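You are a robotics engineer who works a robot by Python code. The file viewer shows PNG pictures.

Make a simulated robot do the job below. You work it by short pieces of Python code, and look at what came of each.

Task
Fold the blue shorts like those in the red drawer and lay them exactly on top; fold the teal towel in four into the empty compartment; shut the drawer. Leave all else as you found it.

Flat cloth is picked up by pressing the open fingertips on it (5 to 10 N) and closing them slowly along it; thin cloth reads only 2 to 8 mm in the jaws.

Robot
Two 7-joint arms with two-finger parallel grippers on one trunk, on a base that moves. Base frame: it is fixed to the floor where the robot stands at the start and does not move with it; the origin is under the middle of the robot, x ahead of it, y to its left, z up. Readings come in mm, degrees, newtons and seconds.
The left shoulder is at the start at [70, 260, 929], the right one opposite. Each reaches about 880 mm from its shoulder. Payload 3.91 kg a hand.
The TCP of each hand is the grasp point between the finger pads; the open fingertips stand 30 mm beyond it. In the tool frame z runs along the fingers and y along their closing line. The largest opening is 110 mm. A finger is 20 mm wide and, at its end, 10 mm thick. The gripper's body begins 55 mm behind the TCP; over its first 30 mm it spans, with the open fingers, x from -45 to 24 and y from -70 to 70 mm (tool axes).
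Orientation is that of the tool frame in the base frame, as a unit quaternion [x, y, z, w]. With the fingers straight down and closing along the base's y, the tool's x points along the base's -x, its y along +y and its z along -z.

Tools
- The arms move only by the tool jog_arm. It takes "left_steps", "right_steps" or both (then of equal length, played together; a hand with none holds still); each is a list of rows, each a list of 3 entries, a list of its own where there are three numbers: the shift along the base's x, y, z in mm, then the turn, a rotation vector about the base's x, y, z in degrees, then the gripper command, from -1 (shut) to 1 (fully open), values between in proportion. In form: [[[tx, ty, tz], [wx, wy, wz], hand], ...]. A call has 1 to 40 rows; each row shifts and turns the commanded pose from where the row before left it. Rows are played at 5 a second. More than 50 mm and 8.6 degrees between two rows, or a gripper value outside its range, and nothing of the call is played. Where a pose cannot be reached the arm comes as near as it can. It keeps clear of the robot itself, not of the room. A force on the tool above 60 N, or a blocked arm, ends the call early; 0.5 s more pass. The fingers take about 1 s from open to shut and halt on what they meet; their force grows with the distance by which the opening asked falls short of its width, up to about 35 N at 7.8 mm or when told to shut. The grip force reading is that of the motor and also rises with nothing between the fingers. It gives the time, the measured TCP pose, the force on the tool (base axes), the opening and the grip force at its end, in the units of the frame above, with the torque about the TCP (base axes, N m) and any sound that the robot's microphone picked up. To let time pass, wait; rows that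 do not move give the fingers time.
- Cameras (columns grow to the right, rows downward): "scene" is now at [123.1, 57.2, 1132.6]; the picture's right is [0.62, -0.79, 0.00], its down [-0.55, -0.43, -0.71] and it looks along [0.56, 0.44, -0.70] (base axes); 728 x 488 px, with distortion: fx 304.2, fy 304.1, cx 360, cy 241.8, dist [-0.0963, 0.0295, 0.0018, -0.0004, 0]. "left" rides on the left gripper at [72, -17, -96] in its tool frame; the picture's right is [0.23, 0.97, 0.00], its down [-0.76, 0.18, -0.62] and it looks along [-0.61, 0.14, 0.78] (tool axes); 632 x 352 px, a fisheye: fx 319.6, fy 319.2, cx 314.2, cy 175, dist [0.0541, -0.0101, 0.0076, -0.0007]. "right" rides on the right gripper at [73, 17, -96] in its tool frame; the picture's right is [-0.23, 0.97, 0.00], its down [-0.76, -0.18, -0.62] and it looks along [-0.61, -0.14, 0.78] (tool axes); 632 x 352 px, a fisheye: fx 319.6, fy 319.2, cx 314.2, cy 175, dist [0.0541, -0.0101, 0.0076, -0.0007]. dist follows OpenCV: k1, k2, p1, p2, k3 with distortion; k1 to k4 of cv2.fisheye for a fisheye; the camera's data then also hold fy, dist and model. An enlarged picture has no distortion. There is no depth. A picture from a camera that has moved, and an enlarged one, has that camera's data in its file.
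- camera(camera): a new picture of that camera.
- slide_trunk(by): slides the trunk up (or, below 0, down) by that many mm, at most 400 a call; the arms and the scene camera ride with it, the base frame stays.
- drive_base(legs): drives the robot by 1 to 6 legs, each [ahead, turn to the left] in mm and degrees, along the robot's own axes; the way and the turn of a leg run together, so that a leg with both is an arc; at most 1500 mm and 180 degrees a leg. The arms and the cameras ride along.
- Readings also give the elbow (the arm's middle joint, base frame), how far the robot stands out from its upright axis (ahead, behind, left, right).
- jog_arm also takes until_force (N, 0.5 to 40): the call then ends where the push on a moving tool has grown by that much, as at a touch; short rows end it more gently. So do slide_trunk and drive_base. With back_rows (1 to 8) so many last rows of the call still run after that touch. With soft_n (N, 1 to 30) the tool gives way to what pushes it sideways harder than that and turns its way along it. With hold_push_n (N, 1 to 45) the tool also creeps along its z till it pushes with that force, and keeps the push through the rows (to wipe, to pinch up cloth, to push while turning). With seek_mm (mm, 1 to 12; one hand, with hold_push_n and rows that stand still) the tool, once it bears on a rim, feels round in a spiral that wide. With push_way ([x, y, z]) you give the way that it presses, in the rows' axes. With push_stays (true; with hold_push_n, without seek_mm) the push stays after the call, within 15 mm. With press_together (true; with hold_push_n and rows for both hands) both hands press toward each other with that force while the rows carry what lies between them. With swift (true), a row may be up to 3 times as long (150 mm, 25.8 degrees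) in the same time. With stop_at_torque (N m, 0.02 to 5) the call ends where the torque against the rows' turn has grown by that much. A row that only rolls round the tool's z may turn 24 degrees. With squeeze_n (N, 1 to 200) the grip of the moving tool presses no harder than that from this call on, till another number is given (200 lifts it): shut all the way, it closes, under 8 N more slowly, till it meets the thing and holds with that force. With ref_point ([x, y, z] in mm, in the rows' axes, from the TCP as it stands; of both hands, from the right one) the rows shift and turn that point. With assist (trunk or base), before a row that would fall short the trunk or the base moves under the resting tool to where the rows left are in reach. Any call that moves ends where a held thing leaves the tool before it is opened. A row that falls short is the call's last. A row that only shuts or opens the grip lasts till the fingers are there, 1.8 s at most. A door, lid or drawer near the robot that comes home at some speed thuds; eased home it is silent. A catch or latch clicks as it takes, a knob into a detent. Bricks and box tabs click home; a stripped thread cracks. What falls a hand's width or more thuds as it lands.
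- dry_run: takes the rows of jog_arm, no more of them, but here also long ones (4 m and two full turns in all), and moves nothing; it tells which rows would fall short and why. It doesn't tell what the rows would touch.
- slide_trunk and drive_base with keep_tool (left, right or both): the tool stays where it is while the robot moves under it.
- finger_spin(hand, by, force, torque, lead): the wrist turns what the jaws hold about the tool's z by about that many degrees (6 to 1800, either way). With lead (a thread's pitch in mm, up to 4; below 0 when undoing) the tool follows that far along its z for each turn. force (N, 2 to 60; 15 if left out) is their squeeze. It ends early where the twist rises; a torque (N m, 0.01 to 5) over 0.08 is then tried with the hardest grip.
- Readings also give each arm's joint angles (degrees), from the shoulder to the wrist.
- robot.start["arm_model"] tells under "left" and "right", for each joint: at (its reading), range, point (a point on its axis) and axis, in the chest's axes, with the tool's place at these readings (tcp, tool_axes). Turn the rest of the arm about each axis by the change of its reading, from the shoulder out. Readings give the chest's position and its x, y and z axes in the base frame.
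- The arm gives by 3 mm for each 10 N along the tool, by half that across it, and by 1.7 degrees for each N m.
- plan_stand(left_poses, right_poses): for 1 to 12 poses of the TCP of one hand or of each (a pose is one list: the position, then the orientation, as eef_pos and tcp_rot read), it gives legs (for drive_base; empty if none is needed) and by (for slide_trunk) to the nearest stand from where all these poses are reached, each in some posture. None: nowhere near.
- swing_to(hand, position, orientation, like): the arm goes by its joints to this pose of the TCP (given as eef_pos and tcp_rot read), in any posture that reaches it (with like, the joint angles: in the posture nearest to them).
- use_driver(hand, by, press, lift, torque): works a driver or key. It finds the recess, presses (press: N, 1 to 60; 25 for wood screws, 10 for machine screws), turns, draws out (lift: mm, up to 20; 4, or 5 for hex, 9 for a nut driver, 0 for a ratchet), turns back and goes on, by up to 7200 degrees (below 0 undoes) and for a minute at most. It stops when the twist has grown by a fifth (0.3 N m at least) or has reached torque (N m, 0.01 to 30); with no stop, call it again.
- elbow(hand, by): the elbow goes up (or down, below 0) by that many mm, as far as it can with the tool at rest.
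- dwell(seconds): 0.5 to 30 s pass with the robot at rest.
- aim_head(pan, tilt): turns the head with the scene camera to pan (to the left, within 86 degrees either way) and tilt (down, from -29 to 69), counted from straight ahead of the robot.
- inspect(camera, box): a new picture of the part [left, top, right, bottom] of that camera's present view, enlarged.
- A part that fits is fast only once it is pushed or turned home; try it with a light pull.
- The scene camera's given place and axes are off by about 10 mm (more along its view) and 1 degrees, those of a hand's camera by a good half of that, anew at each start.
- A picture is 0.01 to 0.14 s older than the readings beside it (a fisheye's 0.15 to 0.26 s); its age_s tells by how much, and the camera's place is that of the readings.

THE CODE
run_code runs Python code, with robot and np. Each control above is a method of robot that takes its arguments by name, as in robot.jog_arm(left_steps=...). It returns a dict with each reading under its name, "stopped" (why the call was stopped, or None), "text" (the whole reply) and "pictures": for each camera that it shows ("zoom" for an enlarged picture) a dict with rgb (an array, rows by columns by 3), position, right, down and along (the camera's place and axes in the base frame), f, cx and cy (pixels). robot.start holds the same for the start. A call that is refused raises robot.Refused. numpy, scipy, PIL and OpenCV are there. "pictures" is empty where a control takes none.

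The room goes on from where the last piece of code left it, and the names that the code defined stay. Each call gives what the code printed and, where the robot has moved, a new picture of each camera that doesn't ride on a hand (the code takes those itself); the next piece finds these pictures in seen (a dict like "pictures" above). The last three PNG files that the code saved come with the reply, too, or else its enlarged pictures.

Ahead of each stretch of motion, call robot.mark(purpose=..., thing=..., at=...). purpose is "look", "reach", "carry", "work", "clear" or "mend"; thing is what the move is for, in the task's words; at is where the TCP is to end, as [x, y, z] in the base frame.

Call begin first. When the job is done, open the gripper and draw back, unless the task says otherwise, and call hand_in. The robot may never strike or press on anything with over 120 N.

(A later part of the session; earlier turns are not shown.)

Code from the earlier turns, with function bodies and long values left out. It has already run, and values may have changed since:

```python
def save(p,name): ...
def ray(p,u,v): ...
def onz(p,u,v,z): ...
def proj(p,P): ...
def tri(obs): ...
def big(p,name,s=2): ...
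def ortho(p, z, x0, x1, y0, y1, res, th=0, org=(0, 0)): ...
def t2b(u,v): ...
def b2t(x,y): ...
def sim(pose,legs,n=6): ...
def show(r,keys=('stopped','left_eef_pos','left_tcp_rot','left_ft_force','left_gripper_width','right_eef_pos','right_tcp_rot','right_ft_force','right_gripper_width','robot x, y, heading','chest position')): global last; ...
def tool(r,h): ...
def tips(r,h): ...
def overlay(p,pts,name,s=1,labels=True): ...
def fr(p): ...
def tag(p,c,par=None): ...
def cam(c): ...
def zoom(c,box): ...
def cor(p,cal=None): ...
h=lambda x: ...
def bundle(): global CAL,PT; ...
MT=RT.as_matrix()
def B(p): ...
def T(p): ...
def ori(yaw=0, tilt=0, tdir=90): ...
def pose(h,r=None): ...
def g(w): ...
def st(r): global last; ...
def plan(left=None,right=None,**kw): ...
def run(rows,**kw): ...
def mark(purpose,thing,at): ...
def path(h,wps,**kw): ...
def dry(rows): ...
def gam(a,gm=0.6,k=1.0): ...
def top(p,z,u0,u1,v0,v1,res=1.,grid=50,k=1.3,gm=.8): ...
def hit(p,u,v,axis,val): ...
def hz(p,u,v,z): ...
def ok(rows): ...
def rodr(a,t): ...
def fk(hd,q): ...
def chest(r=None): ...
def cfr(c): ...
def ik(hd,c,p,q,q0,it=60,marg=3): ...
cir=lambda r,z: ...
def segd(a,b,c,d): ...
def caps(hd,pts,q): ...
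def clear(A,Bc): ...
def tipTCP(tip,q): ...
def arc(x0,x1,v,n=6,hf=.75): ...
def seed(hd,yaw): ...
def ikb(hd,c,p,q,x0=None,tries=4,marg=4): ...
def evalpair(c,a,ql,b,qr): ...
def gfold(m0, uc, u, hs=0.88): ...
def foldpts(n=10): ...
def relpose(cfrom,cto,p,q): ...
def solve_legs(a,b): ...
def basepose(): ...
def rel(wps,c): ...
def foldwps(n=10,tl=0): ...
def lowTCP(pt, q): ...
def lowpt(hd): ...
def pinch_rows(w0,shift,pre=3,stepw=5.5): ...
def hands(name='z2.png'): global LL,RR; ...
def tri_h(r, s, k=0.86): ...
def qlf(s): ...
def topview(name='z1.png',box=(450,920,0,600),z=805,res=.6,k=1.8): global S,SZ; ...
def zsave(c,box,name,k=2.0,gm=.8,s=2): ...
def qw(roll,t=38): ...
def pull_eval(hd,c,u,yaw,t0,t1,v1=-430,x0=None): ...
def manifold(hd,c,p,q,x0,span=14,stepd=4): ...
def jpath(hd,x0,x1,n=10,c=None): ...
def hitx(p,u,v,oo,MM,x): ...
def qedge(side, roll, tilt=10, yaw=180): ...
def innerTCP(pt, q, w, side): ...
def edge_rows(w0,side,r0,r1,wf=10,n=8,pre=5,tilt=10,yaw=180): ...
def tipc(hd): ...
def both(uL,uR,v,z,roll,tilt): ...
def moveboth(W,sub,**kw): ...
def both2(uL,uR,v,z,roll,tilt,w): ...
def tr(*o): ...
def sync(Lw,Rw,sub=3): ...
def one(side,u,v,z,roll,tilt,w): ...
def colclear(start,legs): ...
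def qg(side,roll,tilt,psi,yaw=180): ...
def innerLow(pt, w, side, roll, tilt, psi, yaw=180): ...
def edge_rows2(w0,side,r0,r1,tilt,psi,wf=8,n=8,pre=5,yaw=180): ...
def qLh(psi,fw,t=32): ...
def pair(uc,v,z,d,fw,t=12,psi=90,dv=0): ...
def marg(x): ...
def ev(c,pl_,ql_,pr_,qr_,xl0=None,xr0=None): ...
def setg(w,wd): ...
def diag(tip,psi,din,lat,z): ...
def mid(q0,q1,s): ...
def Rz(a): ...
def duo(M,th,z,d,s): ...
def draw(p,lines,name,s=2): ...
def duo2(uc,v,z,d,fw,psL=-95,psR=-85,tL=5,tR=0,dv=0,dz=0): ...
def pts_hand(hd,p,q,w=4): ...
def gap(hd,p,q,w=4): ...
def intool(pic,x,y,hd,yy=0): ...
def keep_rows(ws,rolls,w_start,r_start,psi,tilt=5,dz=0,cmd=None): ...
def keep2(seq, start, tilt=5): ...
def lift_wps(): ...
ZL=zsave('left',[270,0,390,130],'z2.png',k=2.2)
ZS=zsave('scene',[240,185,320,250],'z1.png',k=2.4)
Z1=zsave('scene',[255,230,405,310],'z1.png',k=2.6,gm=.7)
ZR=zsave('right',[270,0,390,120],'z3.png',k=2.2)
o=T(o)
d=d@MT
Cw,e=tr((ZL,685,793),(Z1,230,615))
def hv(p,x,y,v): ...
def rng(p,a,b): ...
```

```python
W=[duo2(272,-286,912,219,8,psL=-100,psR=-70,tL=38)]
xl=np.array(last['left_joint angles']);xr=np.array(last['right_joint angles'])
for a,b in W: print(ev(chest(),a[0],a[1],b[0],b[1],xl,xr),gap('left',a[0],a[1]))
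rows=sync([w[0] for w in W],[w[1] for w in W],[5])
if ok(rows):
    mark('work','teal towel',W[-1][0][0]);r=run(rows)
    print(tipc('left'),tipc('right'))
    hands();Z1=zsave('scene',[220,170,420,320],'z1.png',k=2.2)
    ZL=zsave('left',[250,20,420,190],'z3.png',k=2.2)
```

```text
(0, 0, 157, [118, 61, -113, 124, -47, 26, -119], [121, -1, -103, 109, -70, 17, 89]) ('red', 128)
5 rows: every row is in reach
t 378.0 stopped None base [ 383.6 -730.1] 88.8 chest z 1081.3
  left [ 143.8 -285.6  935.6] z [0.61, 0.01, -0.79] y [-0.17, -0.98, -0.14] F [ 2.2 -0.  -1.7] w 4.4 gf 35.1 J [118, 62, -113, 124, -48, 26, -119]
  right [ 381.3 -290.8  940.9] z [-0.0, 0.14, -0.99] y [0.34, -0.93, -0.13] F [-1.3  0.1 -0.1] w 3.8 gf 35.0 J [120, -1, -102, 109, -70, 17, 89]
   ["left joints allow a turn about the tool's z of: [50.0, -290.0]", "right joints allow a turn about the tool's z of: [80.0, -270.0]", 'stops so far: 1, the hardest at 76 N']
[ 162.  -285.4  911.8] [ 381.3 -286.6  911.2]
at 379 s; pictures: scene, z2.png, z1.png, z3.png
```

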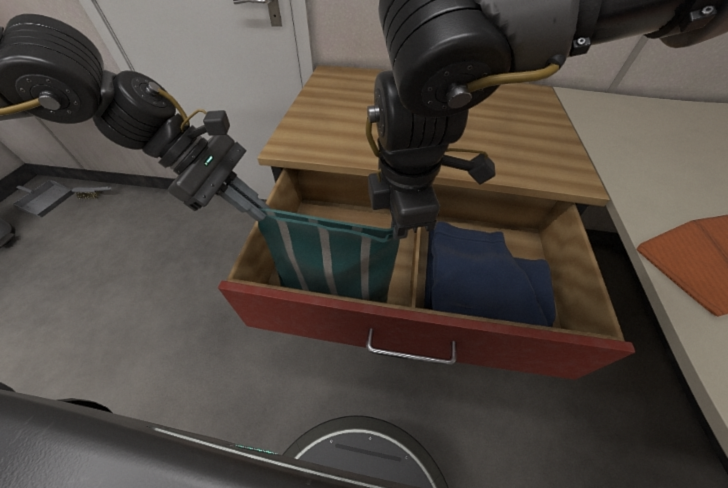

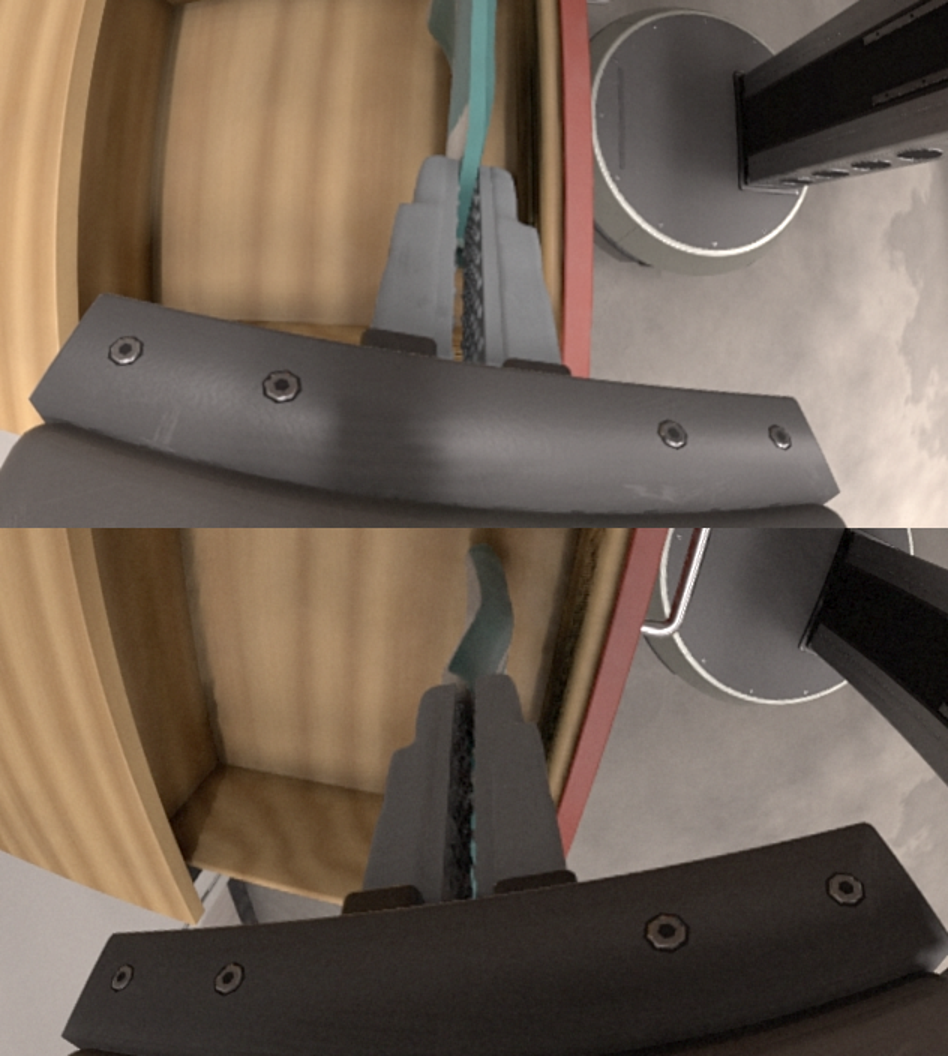

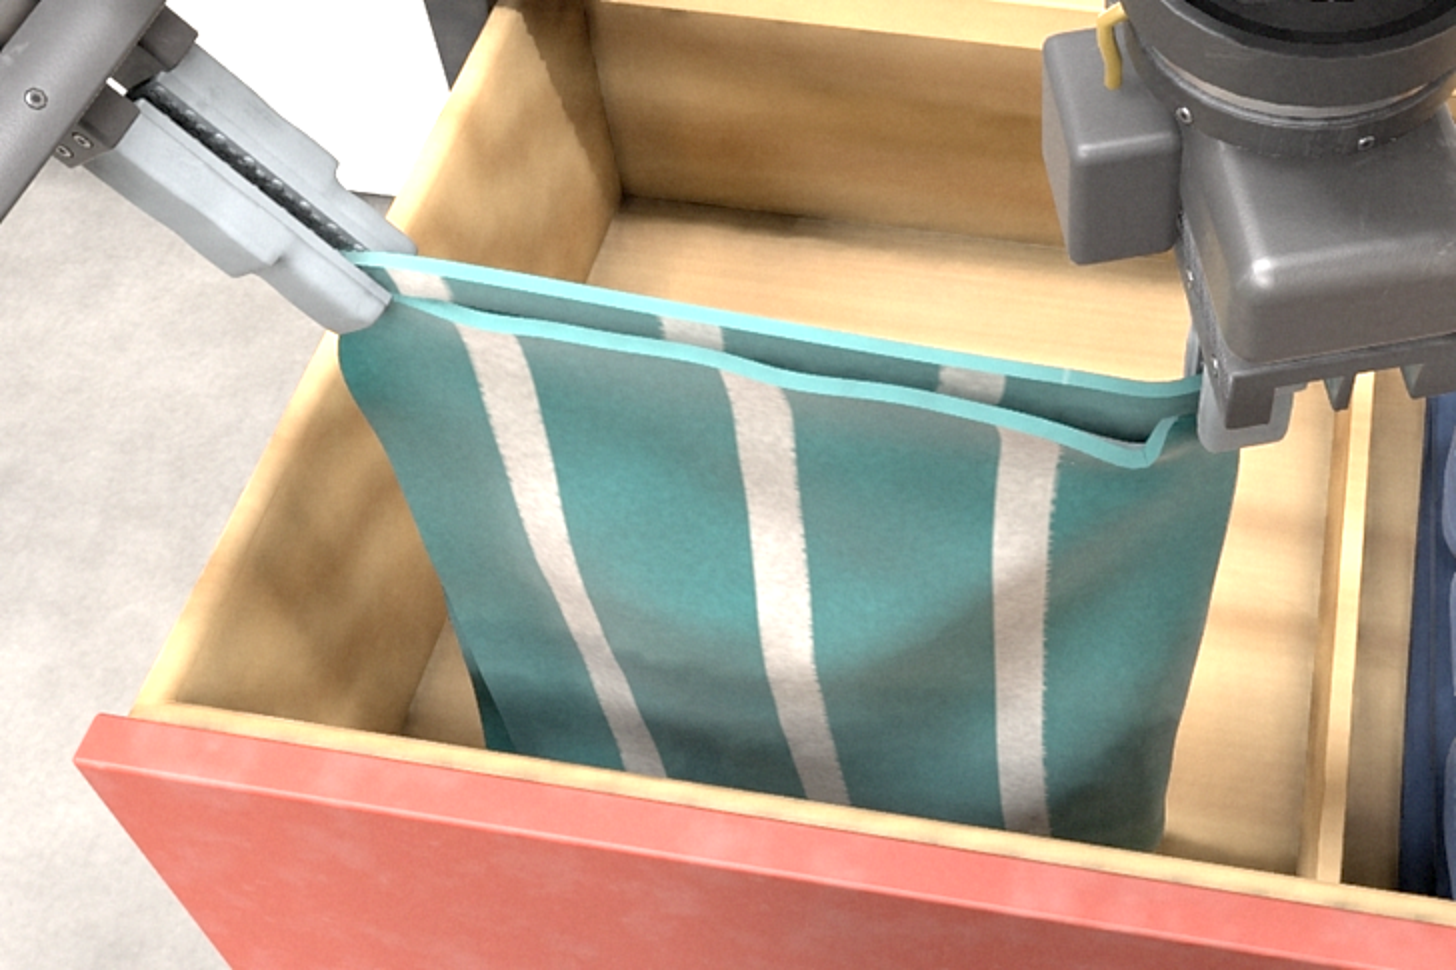

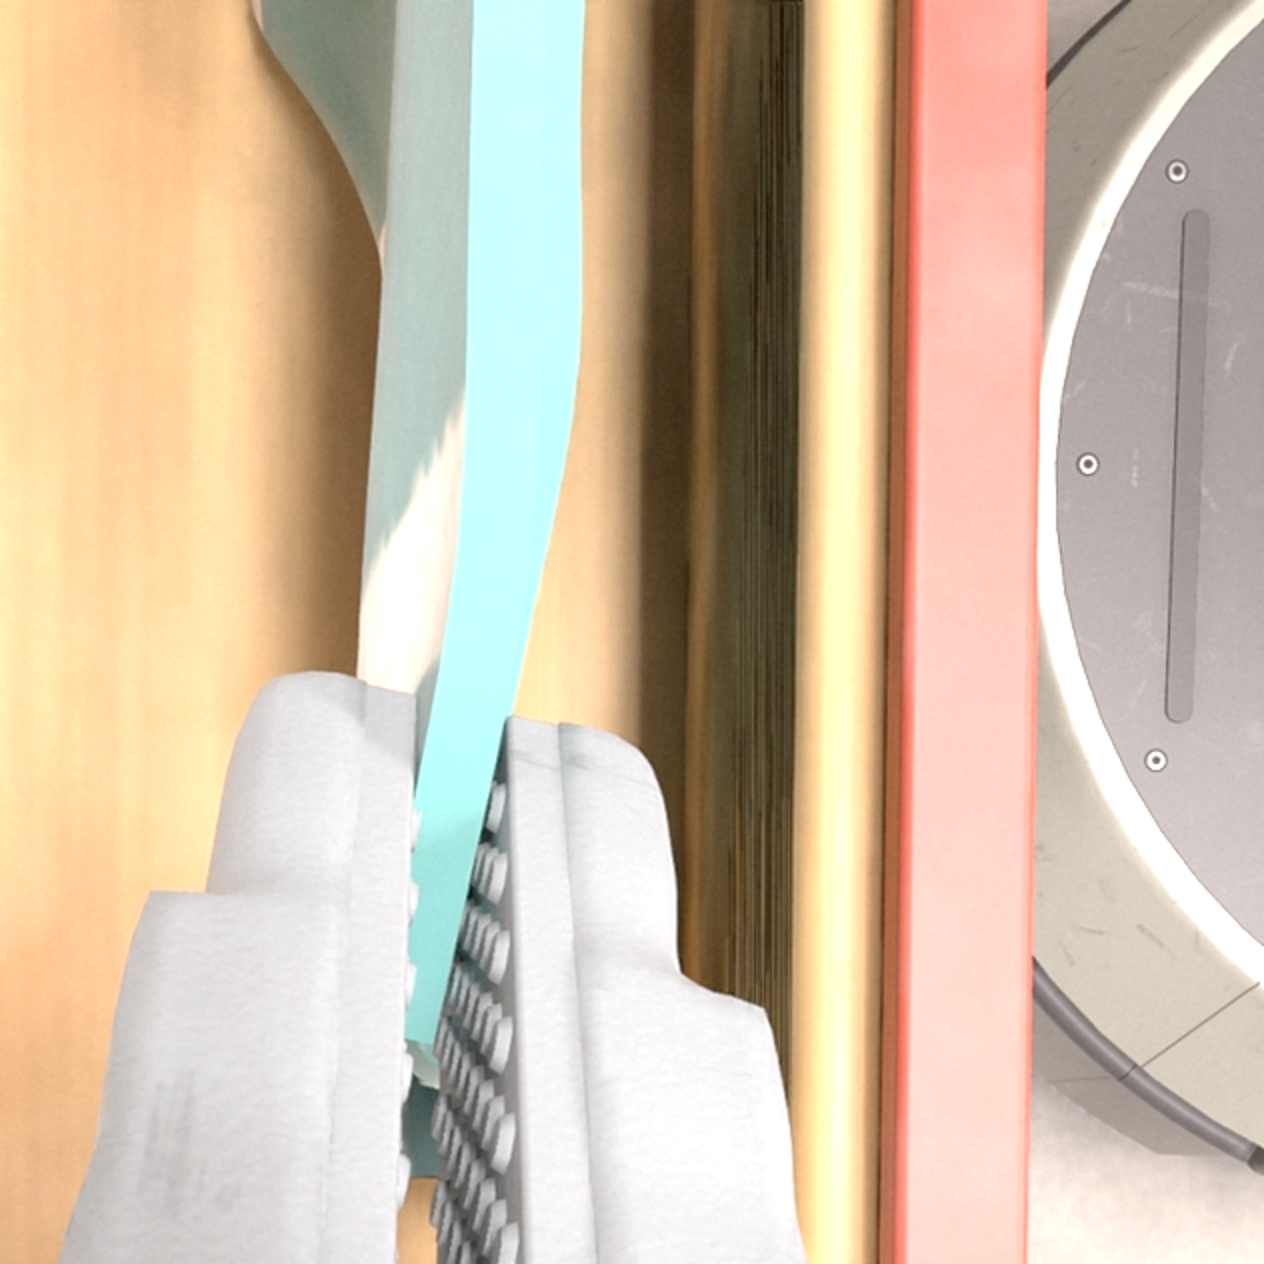

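```python
PTS=[(-245,886,38,8),(-185,866,38,10),(-122,831,36,12),(-58,779,32,12)]
W=[duo2(274,v,z,217.5,fw,psL=-100,psR=-70,tL=t) for v,z,t,fw in PTS]
xl=np.array(last['left_joint angles']);xr=np.array(last['right_joint angles'])
for a,b in W: print(ev(chest(),a[0],a[1],b[0],b[1],xl,xr),gap('left',a[0],a[1]),gap('right',b[0],b[1]))
rows=sync([w[0] for w in W],[w[1] for w in W],[3,2,3,4])
good=ok(rows)
```

```text
(0, 0, 156, [113, 57, -115, 115, -45, 26, -124], [117, -2, -107, 101, -69, 15, 81]) ('red', 128) ('red', 129)
(0, 0, 156, [109, 51, -116, 103, -43, 28, -131], [114, -4, -112, 88, -67, 14, 71]) ('leftwall', 128) ('red', 163)
(0, 0, 151, [104, 43, -118, 88, -40, 30, -137], [109, -7, -118, 73, -64, 15, 61]) ('leftwall', 102) ('top', 111)
(0, 0, 141, [98, 32, -121, 68, -39, 35, -142], [100, -15, -127, 47, -60, 22, 48]) ('top', 39) ('top', 42)
12 rows: every row is in reach
at 379 s; pictures: scene
```

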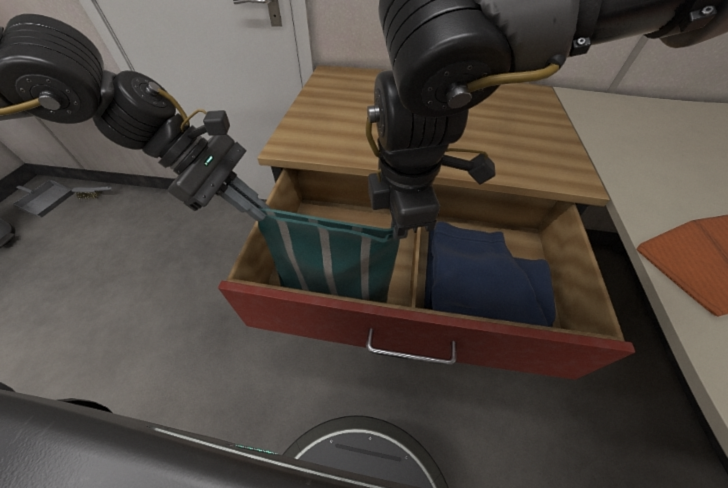

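```python
mark('work','teal towel',W[-1][0][0]);r=run(rows)
print(tipc('left'),tipc('right'))
hands();topview('z1.png',box=(60,460,-340,20),z=607,res=.4)
Z1=zsave('scene',[265,200,415,305],'z3.png',k=2.4,gm=.7)
```

```text
t 381.8 stopped None base [ 383.6 -730.1] 88.8 chest z 1082.0
  left [149.4 -61.6 804.4] z [0.52, 0.09, -0.85] y [-0.18, -0.96, -0.21] F [ 1.1 -0.  -1.3] w 4.4 gf 35.0 J [98, 33, -121, 69, -38, 34, -142]
  right [383.1 -63.3 808.6] z [-0.0, 0.2, -0.98] y [0.34, -0.92, -0.19] F [-0.5 -0.2 -0.4] w 3.8 gf 35.2 J [100, -15, -128, 47, -59, 24, 48]
   ["left joints allow a turn about the tool's z of: [40.0, -340.0]", "right joints allow a turn about the tool's z of: [160.0, -230.0]", 'stops so far: 1, the hardest at 76 N']
[165.2 -59.  779. ] [383.  -57.2 779.2]
at 382 s; pictures: scene, z2.png, z1.png, z3.png
```

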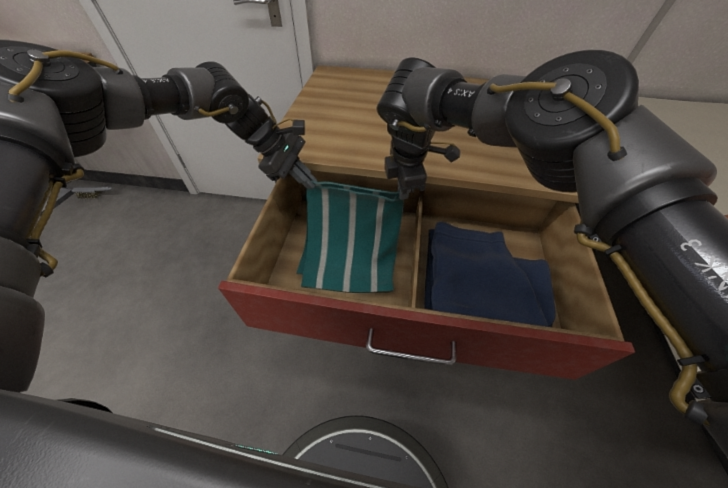

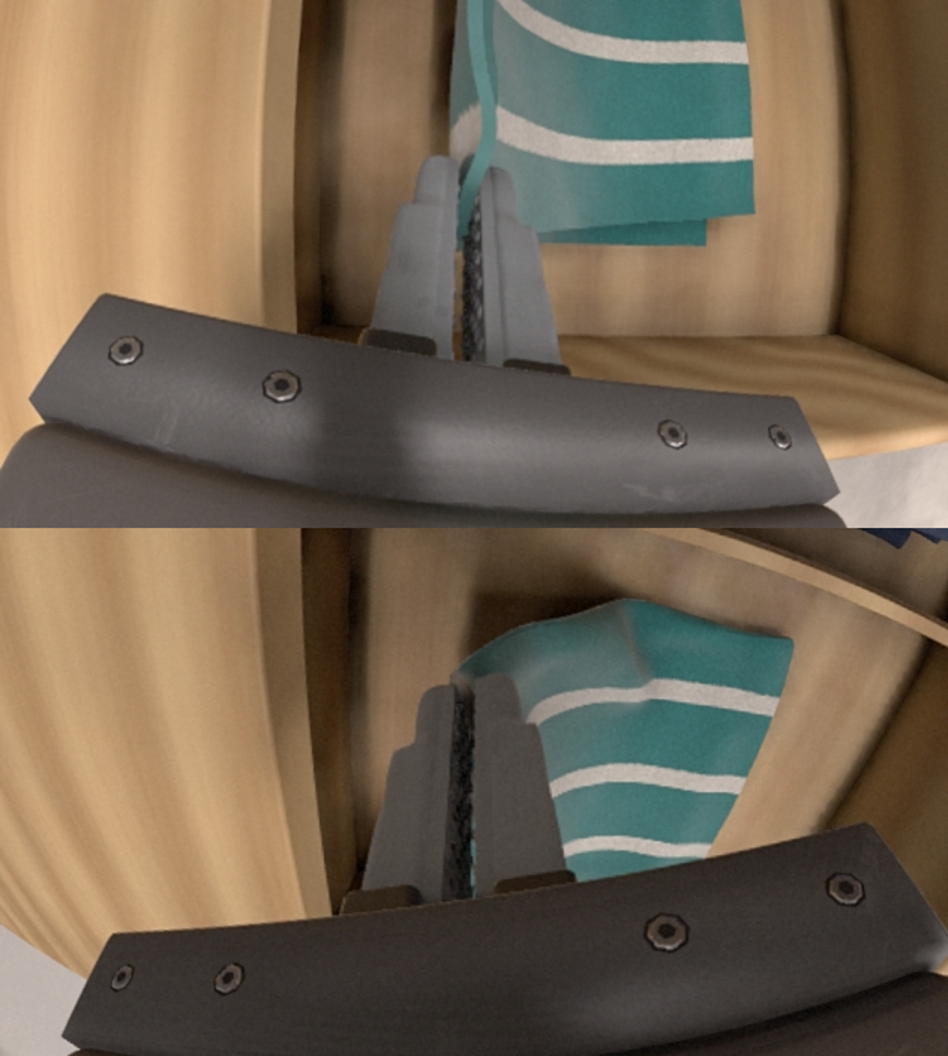

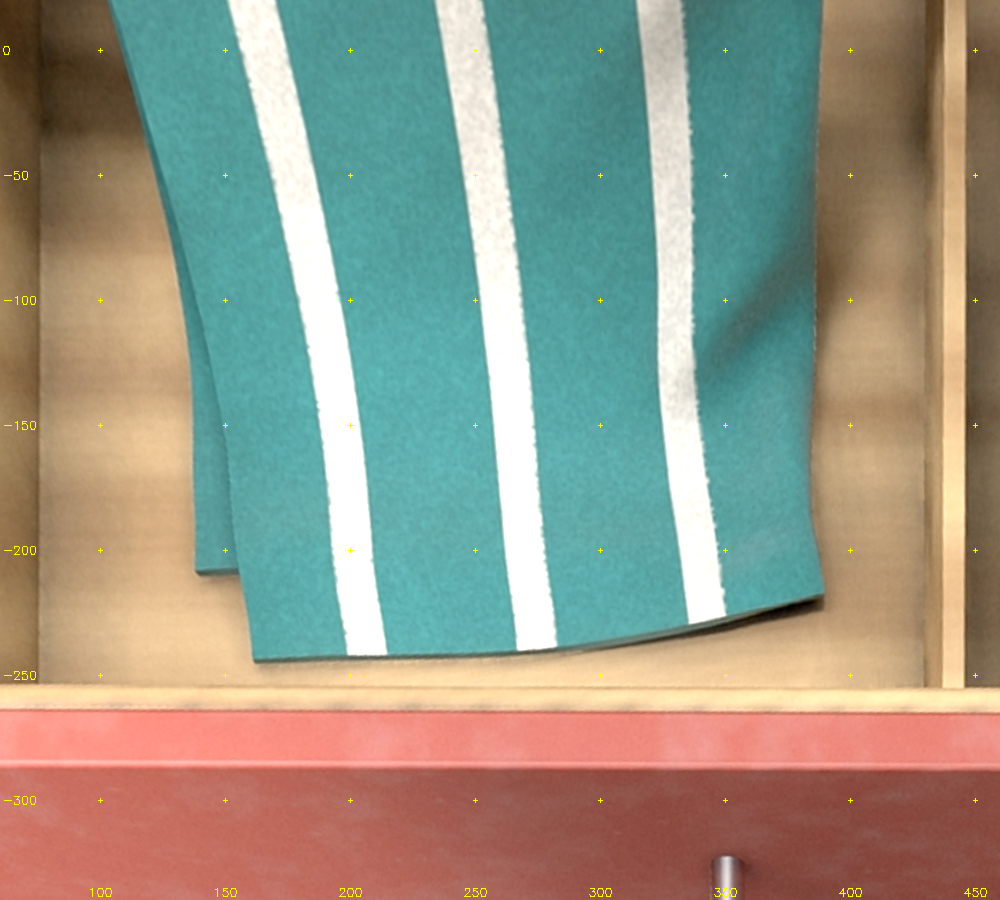

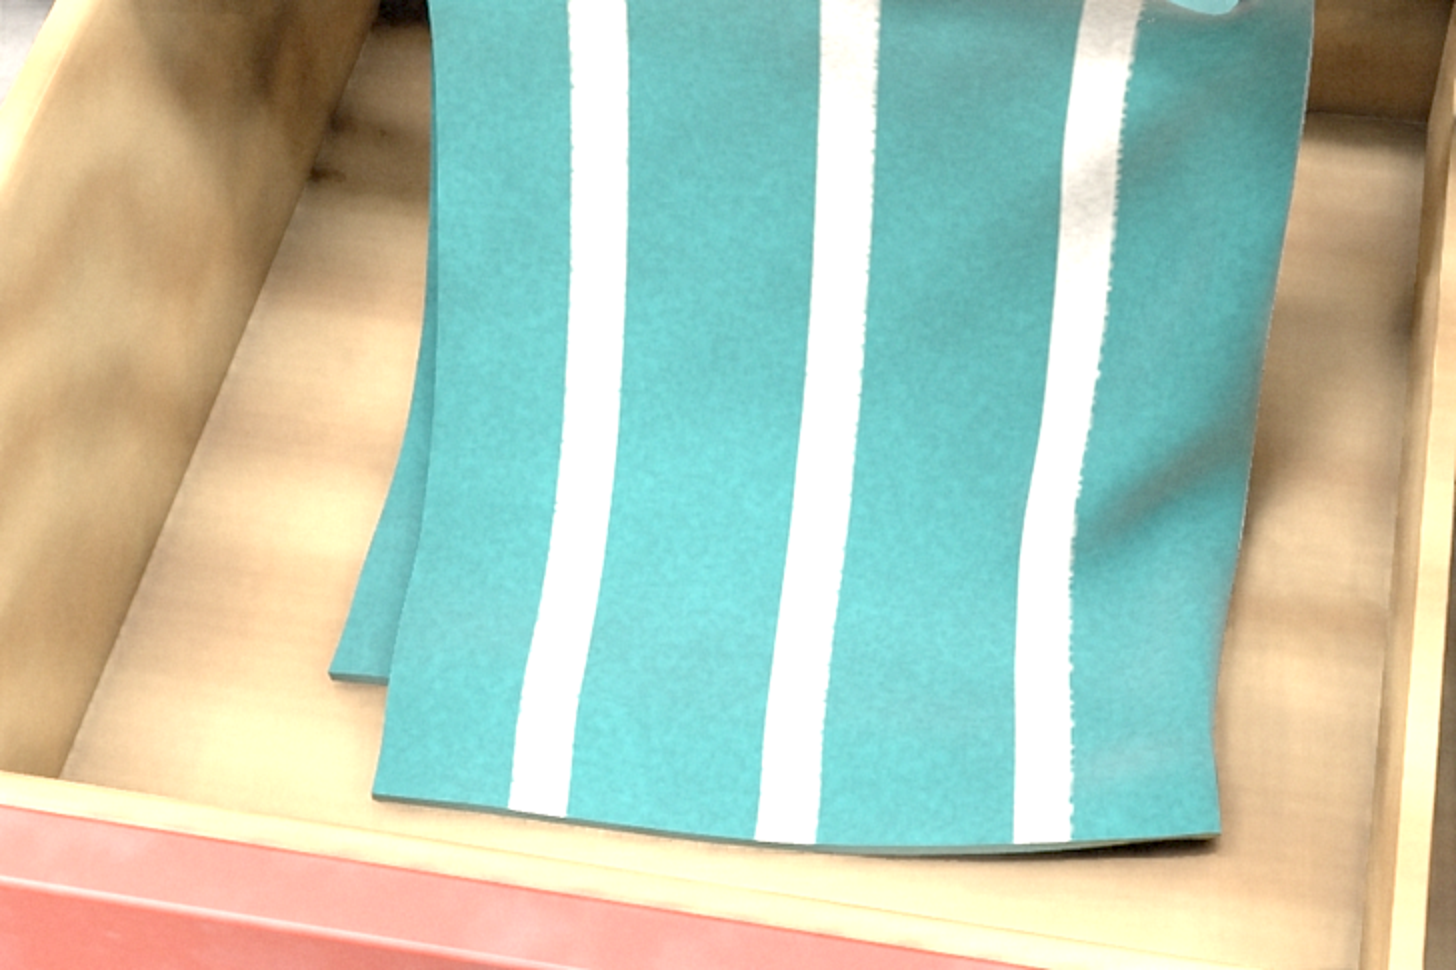

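```python
def two(l,r_,fw=12,tL=32,psL=-100,psR=-70,tR=0,fwR=None):
    a=qLh(psL,fw,tL);b=qLh(psR,fw if fwR is None else fwR,tR)
    print('d',round(np.linalg.norm(np.array(l,float)-r_),1),end=' ')
    return (tipTCP(l,a),a,-1),(tipTCP(r_,b),b,-1)
W=[two([148,-55,812],[364,-72,800])]
xl=np.array(last['left_joint angles']);xr=np.array(last['right_joint angles'])
for a,b in W: print(ev(chest(),a[0],a[1],b[0],b[1],xl,xr),gap('left',a[0],a[1]),gap('right',b[0],b[1]))
rows=sync([w[0] for w in W],[w[1] for w in W],[4])
if ok(rows):
    mark('work','teal towel',W[-1][0][0]);r=run(rows)
    print(tipc('left'),tipc('right'))
    hands();topview('z1.png',box=(60,460,-340,20),z=607,res=.4)
```

```text
d 217.0 (0, 0, 142, [101, 33, -122, 68, -41, 38, -143], [102, -16, -126, 50, -61, 22, 51]) ('top', 40) ('top', 56)
4 rows: every row is in reach
t 383.7 stopped None base [ 383.6 -730.1] 88.8 chest z 1081.9
  left [132.8 -57.7 837.7] z [0.52, 0.09, -0.85] y [-0.17, -0.96, -0.21] F [ 1.   0.1 -1.7] w 4.4 gf 34.6 J [101, 34, -122, 68, -41, 38, -143]
  right [364.4 -78.9 830.3] z [-0.0, 0.2, -0.98] y [0.34, -0.92, -0.19] F [-0.3  0.1 -0.2] w 3.8 gf 34.6 J [103, -16, -125, 50, -61, 23, 51]
   ["left joints allow a turn about the tool's z of: [40.0, -340.0]", "right joints allow a turn about the tool's z of: [140.0, -240.0]", 'stops so far: 1, the hardest at 76 N']
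[148.5 -55.1 812.3] [364.3 -72.7 800.9]
at 384 s; pictures: scene, z2.png, z1.png
```

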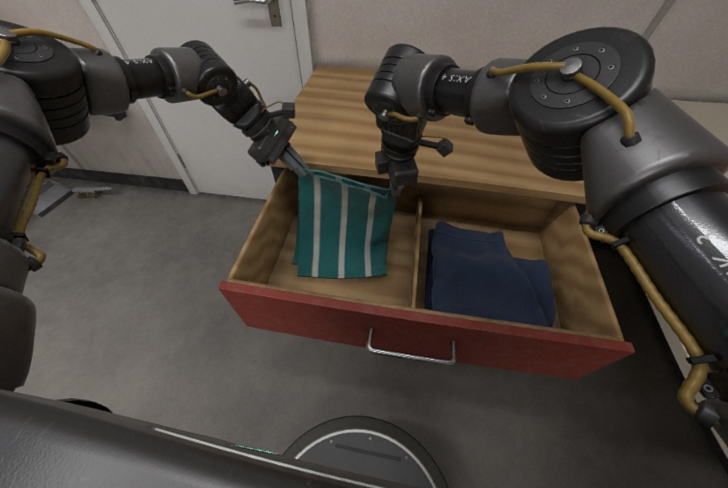

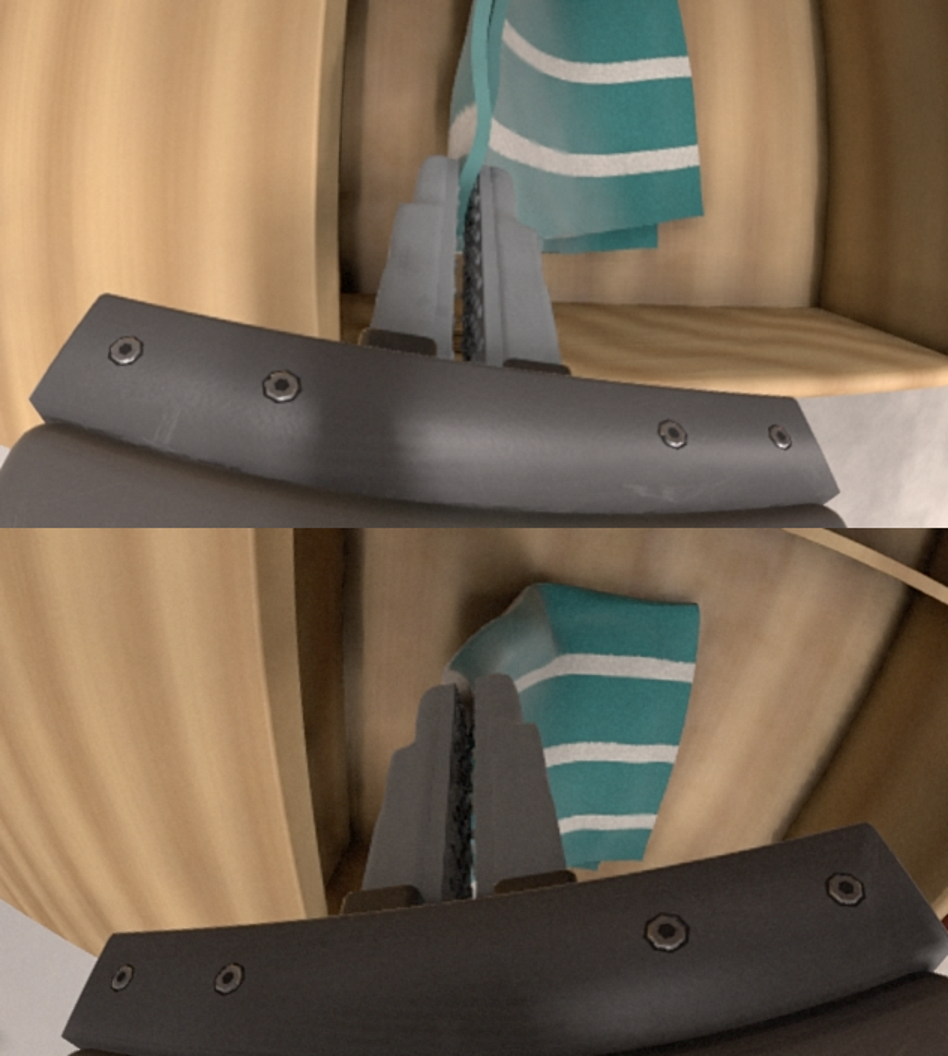

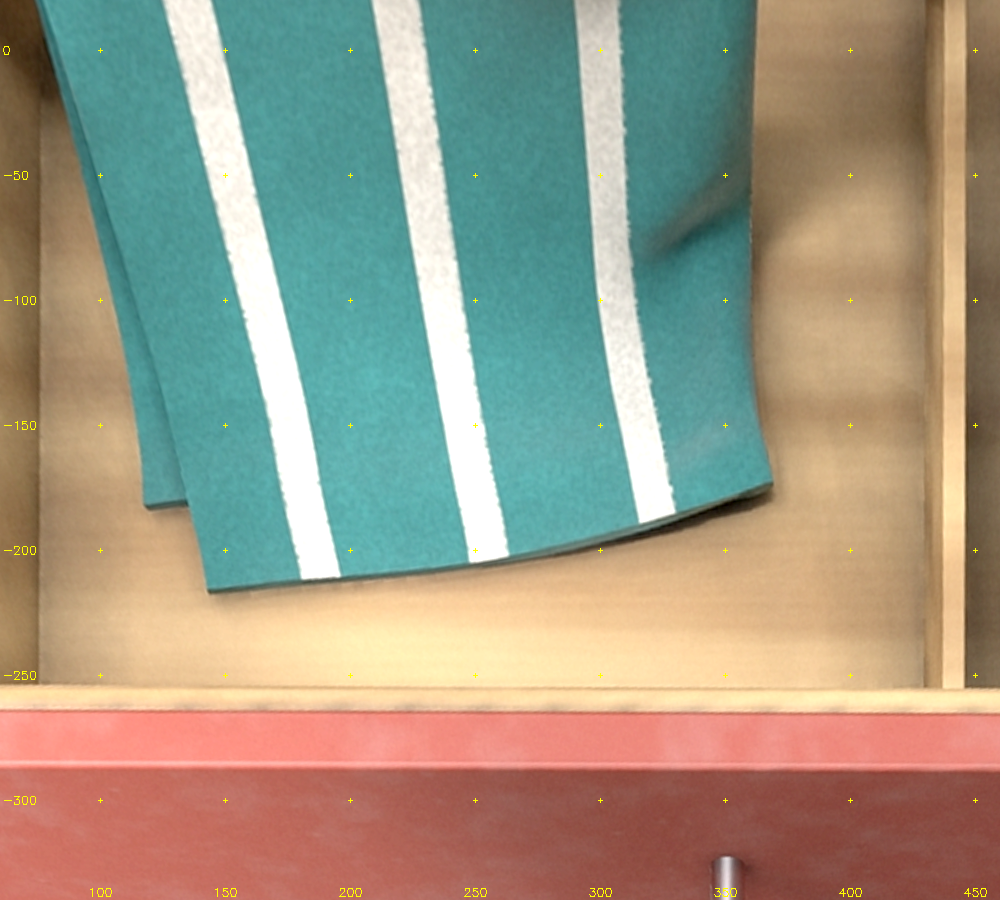

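```python
W=[two([155,-42,858],[372,-50,850],fw=12,tL=35),two([160,-36,904],[377,-36,898],fw=12,tL=38)]
xl=np.array(last['left_joint angles']);xr=np.array(last['right_joint angles'])
for a,b in W: print(ev(chest(),a[0],a[1],b[0],b[1],xl,xr),gap('left',a[0],a[1]),gap('right',b[0],b[1]))
rows=sync([w[0] for w in W],[w[1] for w in W],[3,5])
if ok(rows):
    mark('mend','teal towel',W[-1][0][0]);r=run(rows)
    print(tipc('left'),tipc('right'))
    hands();Z1=zsave('scene',[265,115,435,265],'z1.png',k=2.4,gm=.7)
```

```text
d 217.3 d 217.1 (0, 0, 149, [104, 32, -122, 63, -42, 45, -143], [106, -19, -129, 41, -63, 32, 45]) ('top', 60) ('top', 62)
(0, 4, 158, [107, 30, -122, 59, -44, 52, -143], [114, -19, -143, 46, -48, 45, 57]) ('top', 101) ('top', 102)
8 rows: every row is in reach
t 386.3 stopped None base [ 383.6 -730.1] 88.8 chest z 1081.9
  left [142.1 -37.3 927.6] z [0.6, 0.06, -0.79] y [-0.18, -0.96, -0.2] F [ 1.1  0.1 -1.7] w 4.4 gf 35.4 J [108, 30, -122, 60, -44, 52, -143]
  right [376.8 -41.8 926.5] z [0.0, 0.21, -0.98] y [0.34, -0.92, -0.2] F [-0.3 -0.2 -0.5] w 3.8 gf 35.3 J [108, -22, -138, 32, -63, 45, 42]
   ["left joints allow a turn about the tool's z of: [50.0, -340.0]", "right joints allow a turn about the tool's z of: [130.0, -230.0]", 'stops so far: 1, the hardest at 76 N']
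[160.2 -35.6 903.8] [376.8 -35.4 897.2]
at 387 s; pictures: scene, z2.png, z1.png
```

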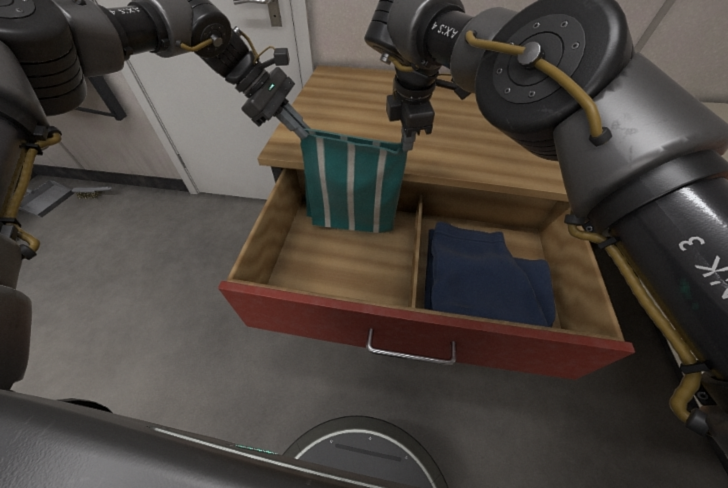

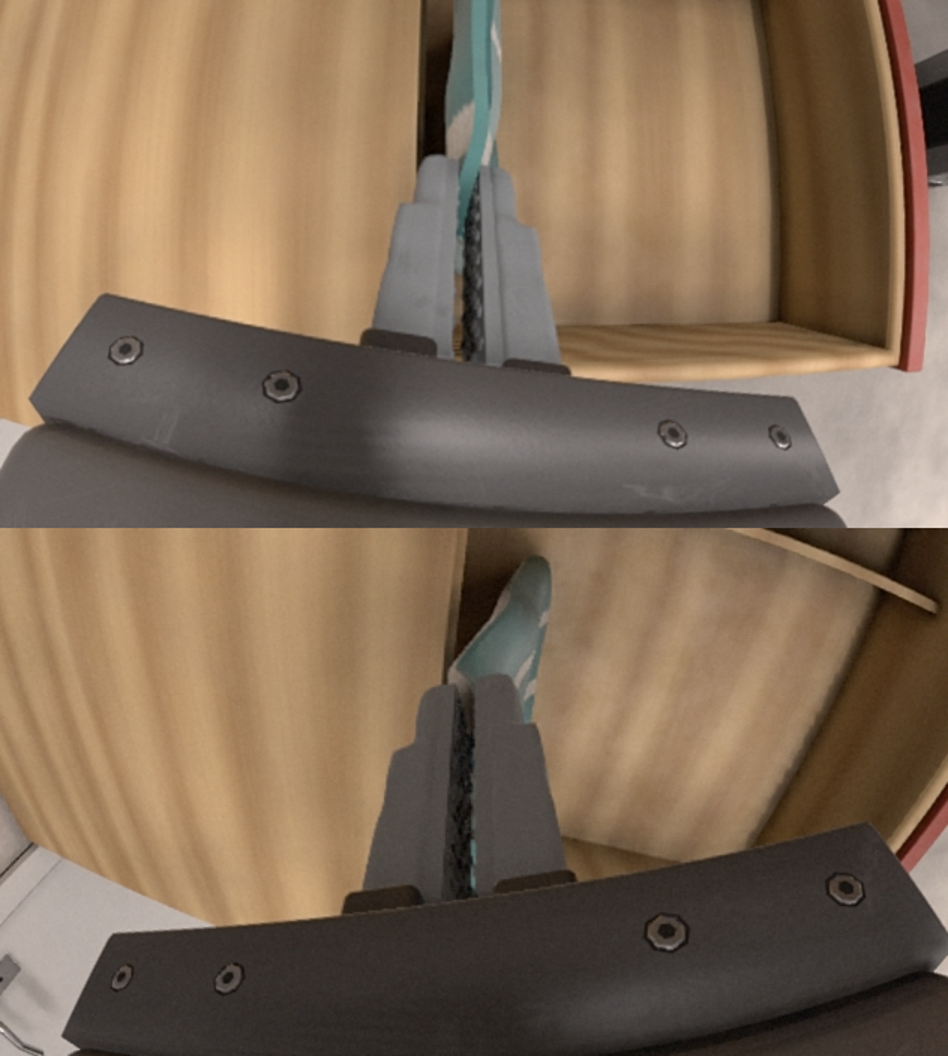

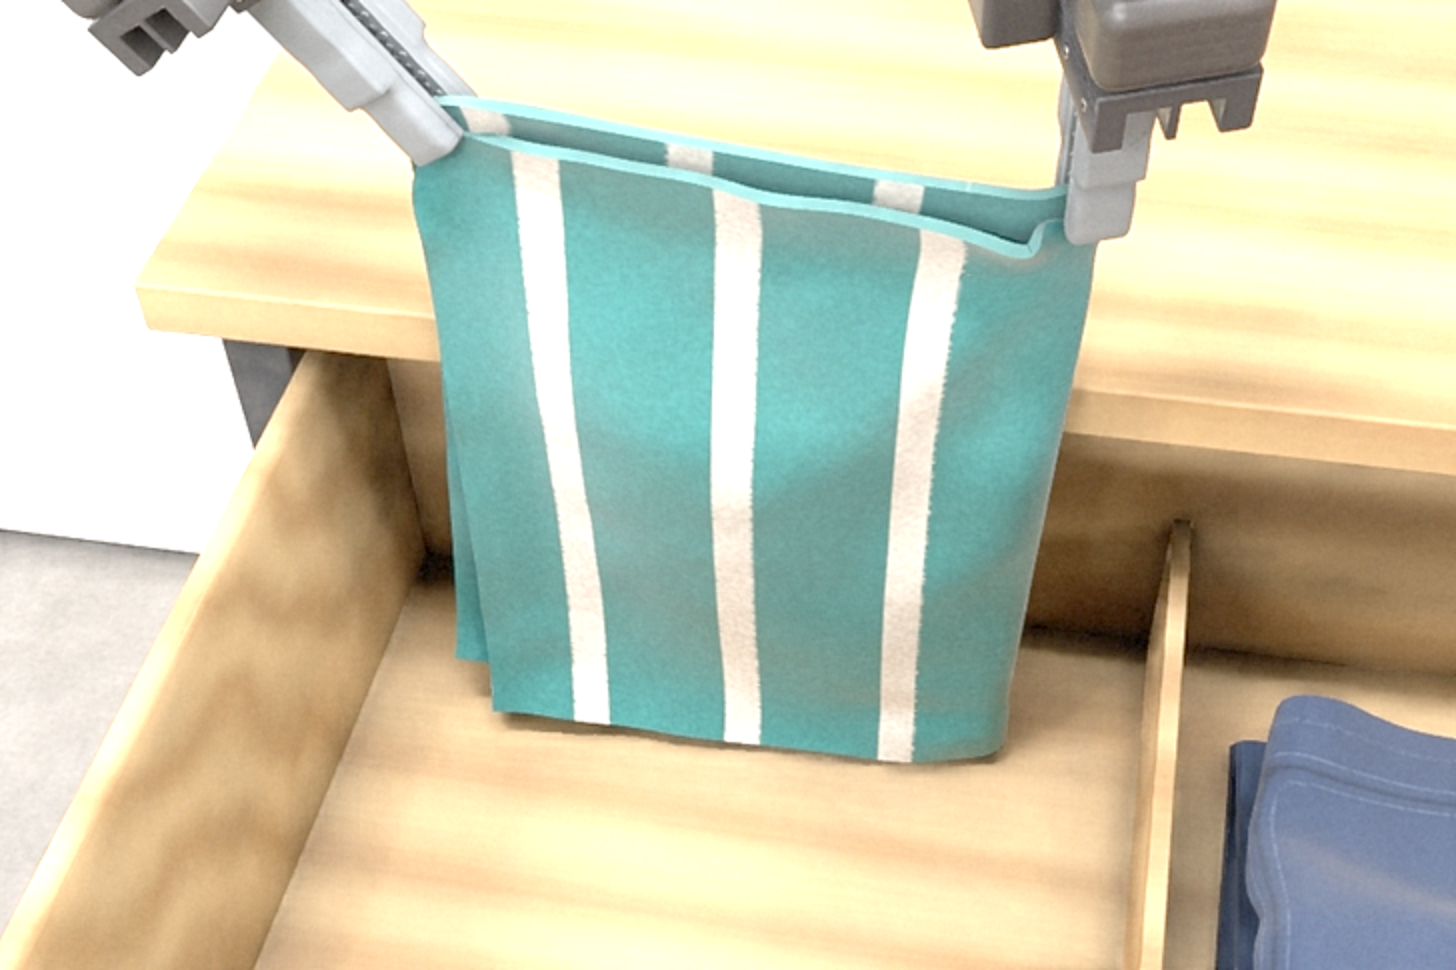

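```python
for nm,(x,y) in(('D',(494,711)),('C',(456,657)),('mid',(742,743)),('r3',(895,762)),('fold',(1002,750))):
    print(nm,[np.round(hv(Z1,x,y,v)).astype(int).tolist() for v in(-25,-35,-45,-55)])
ZR=zsave('right',[270,0,410,140],'z3.png',k=2.2)
ZL=zsave('left',[260,0,400,200],'z2.png',k=2.2)
Z2=zsave('scene',[295,190,405,250],'z1.png',k=2.0,gm=.7)
```

```text
D [[130, -25, 589], [135, -35, 601], [139, -45, 613], [143, -55, 625]]
C [[117, -25, 624], [121, -35, 635], [126, -45, 647], [131, -55, 658]]
mid [[249, -25, 589], [251, -35, 601], [254, -45, 613], [256, -55, 625]]
r3 [[321, -25, 589], [322, -35, 601], [323, -45, 613], [324, -55, 626]]
fold [[369, -25, 607], [369, -35, 619], [369, -45, 631], [369, -55, 643]]
at 388 s; pictures: z3.png, z2.png, z1.png
```

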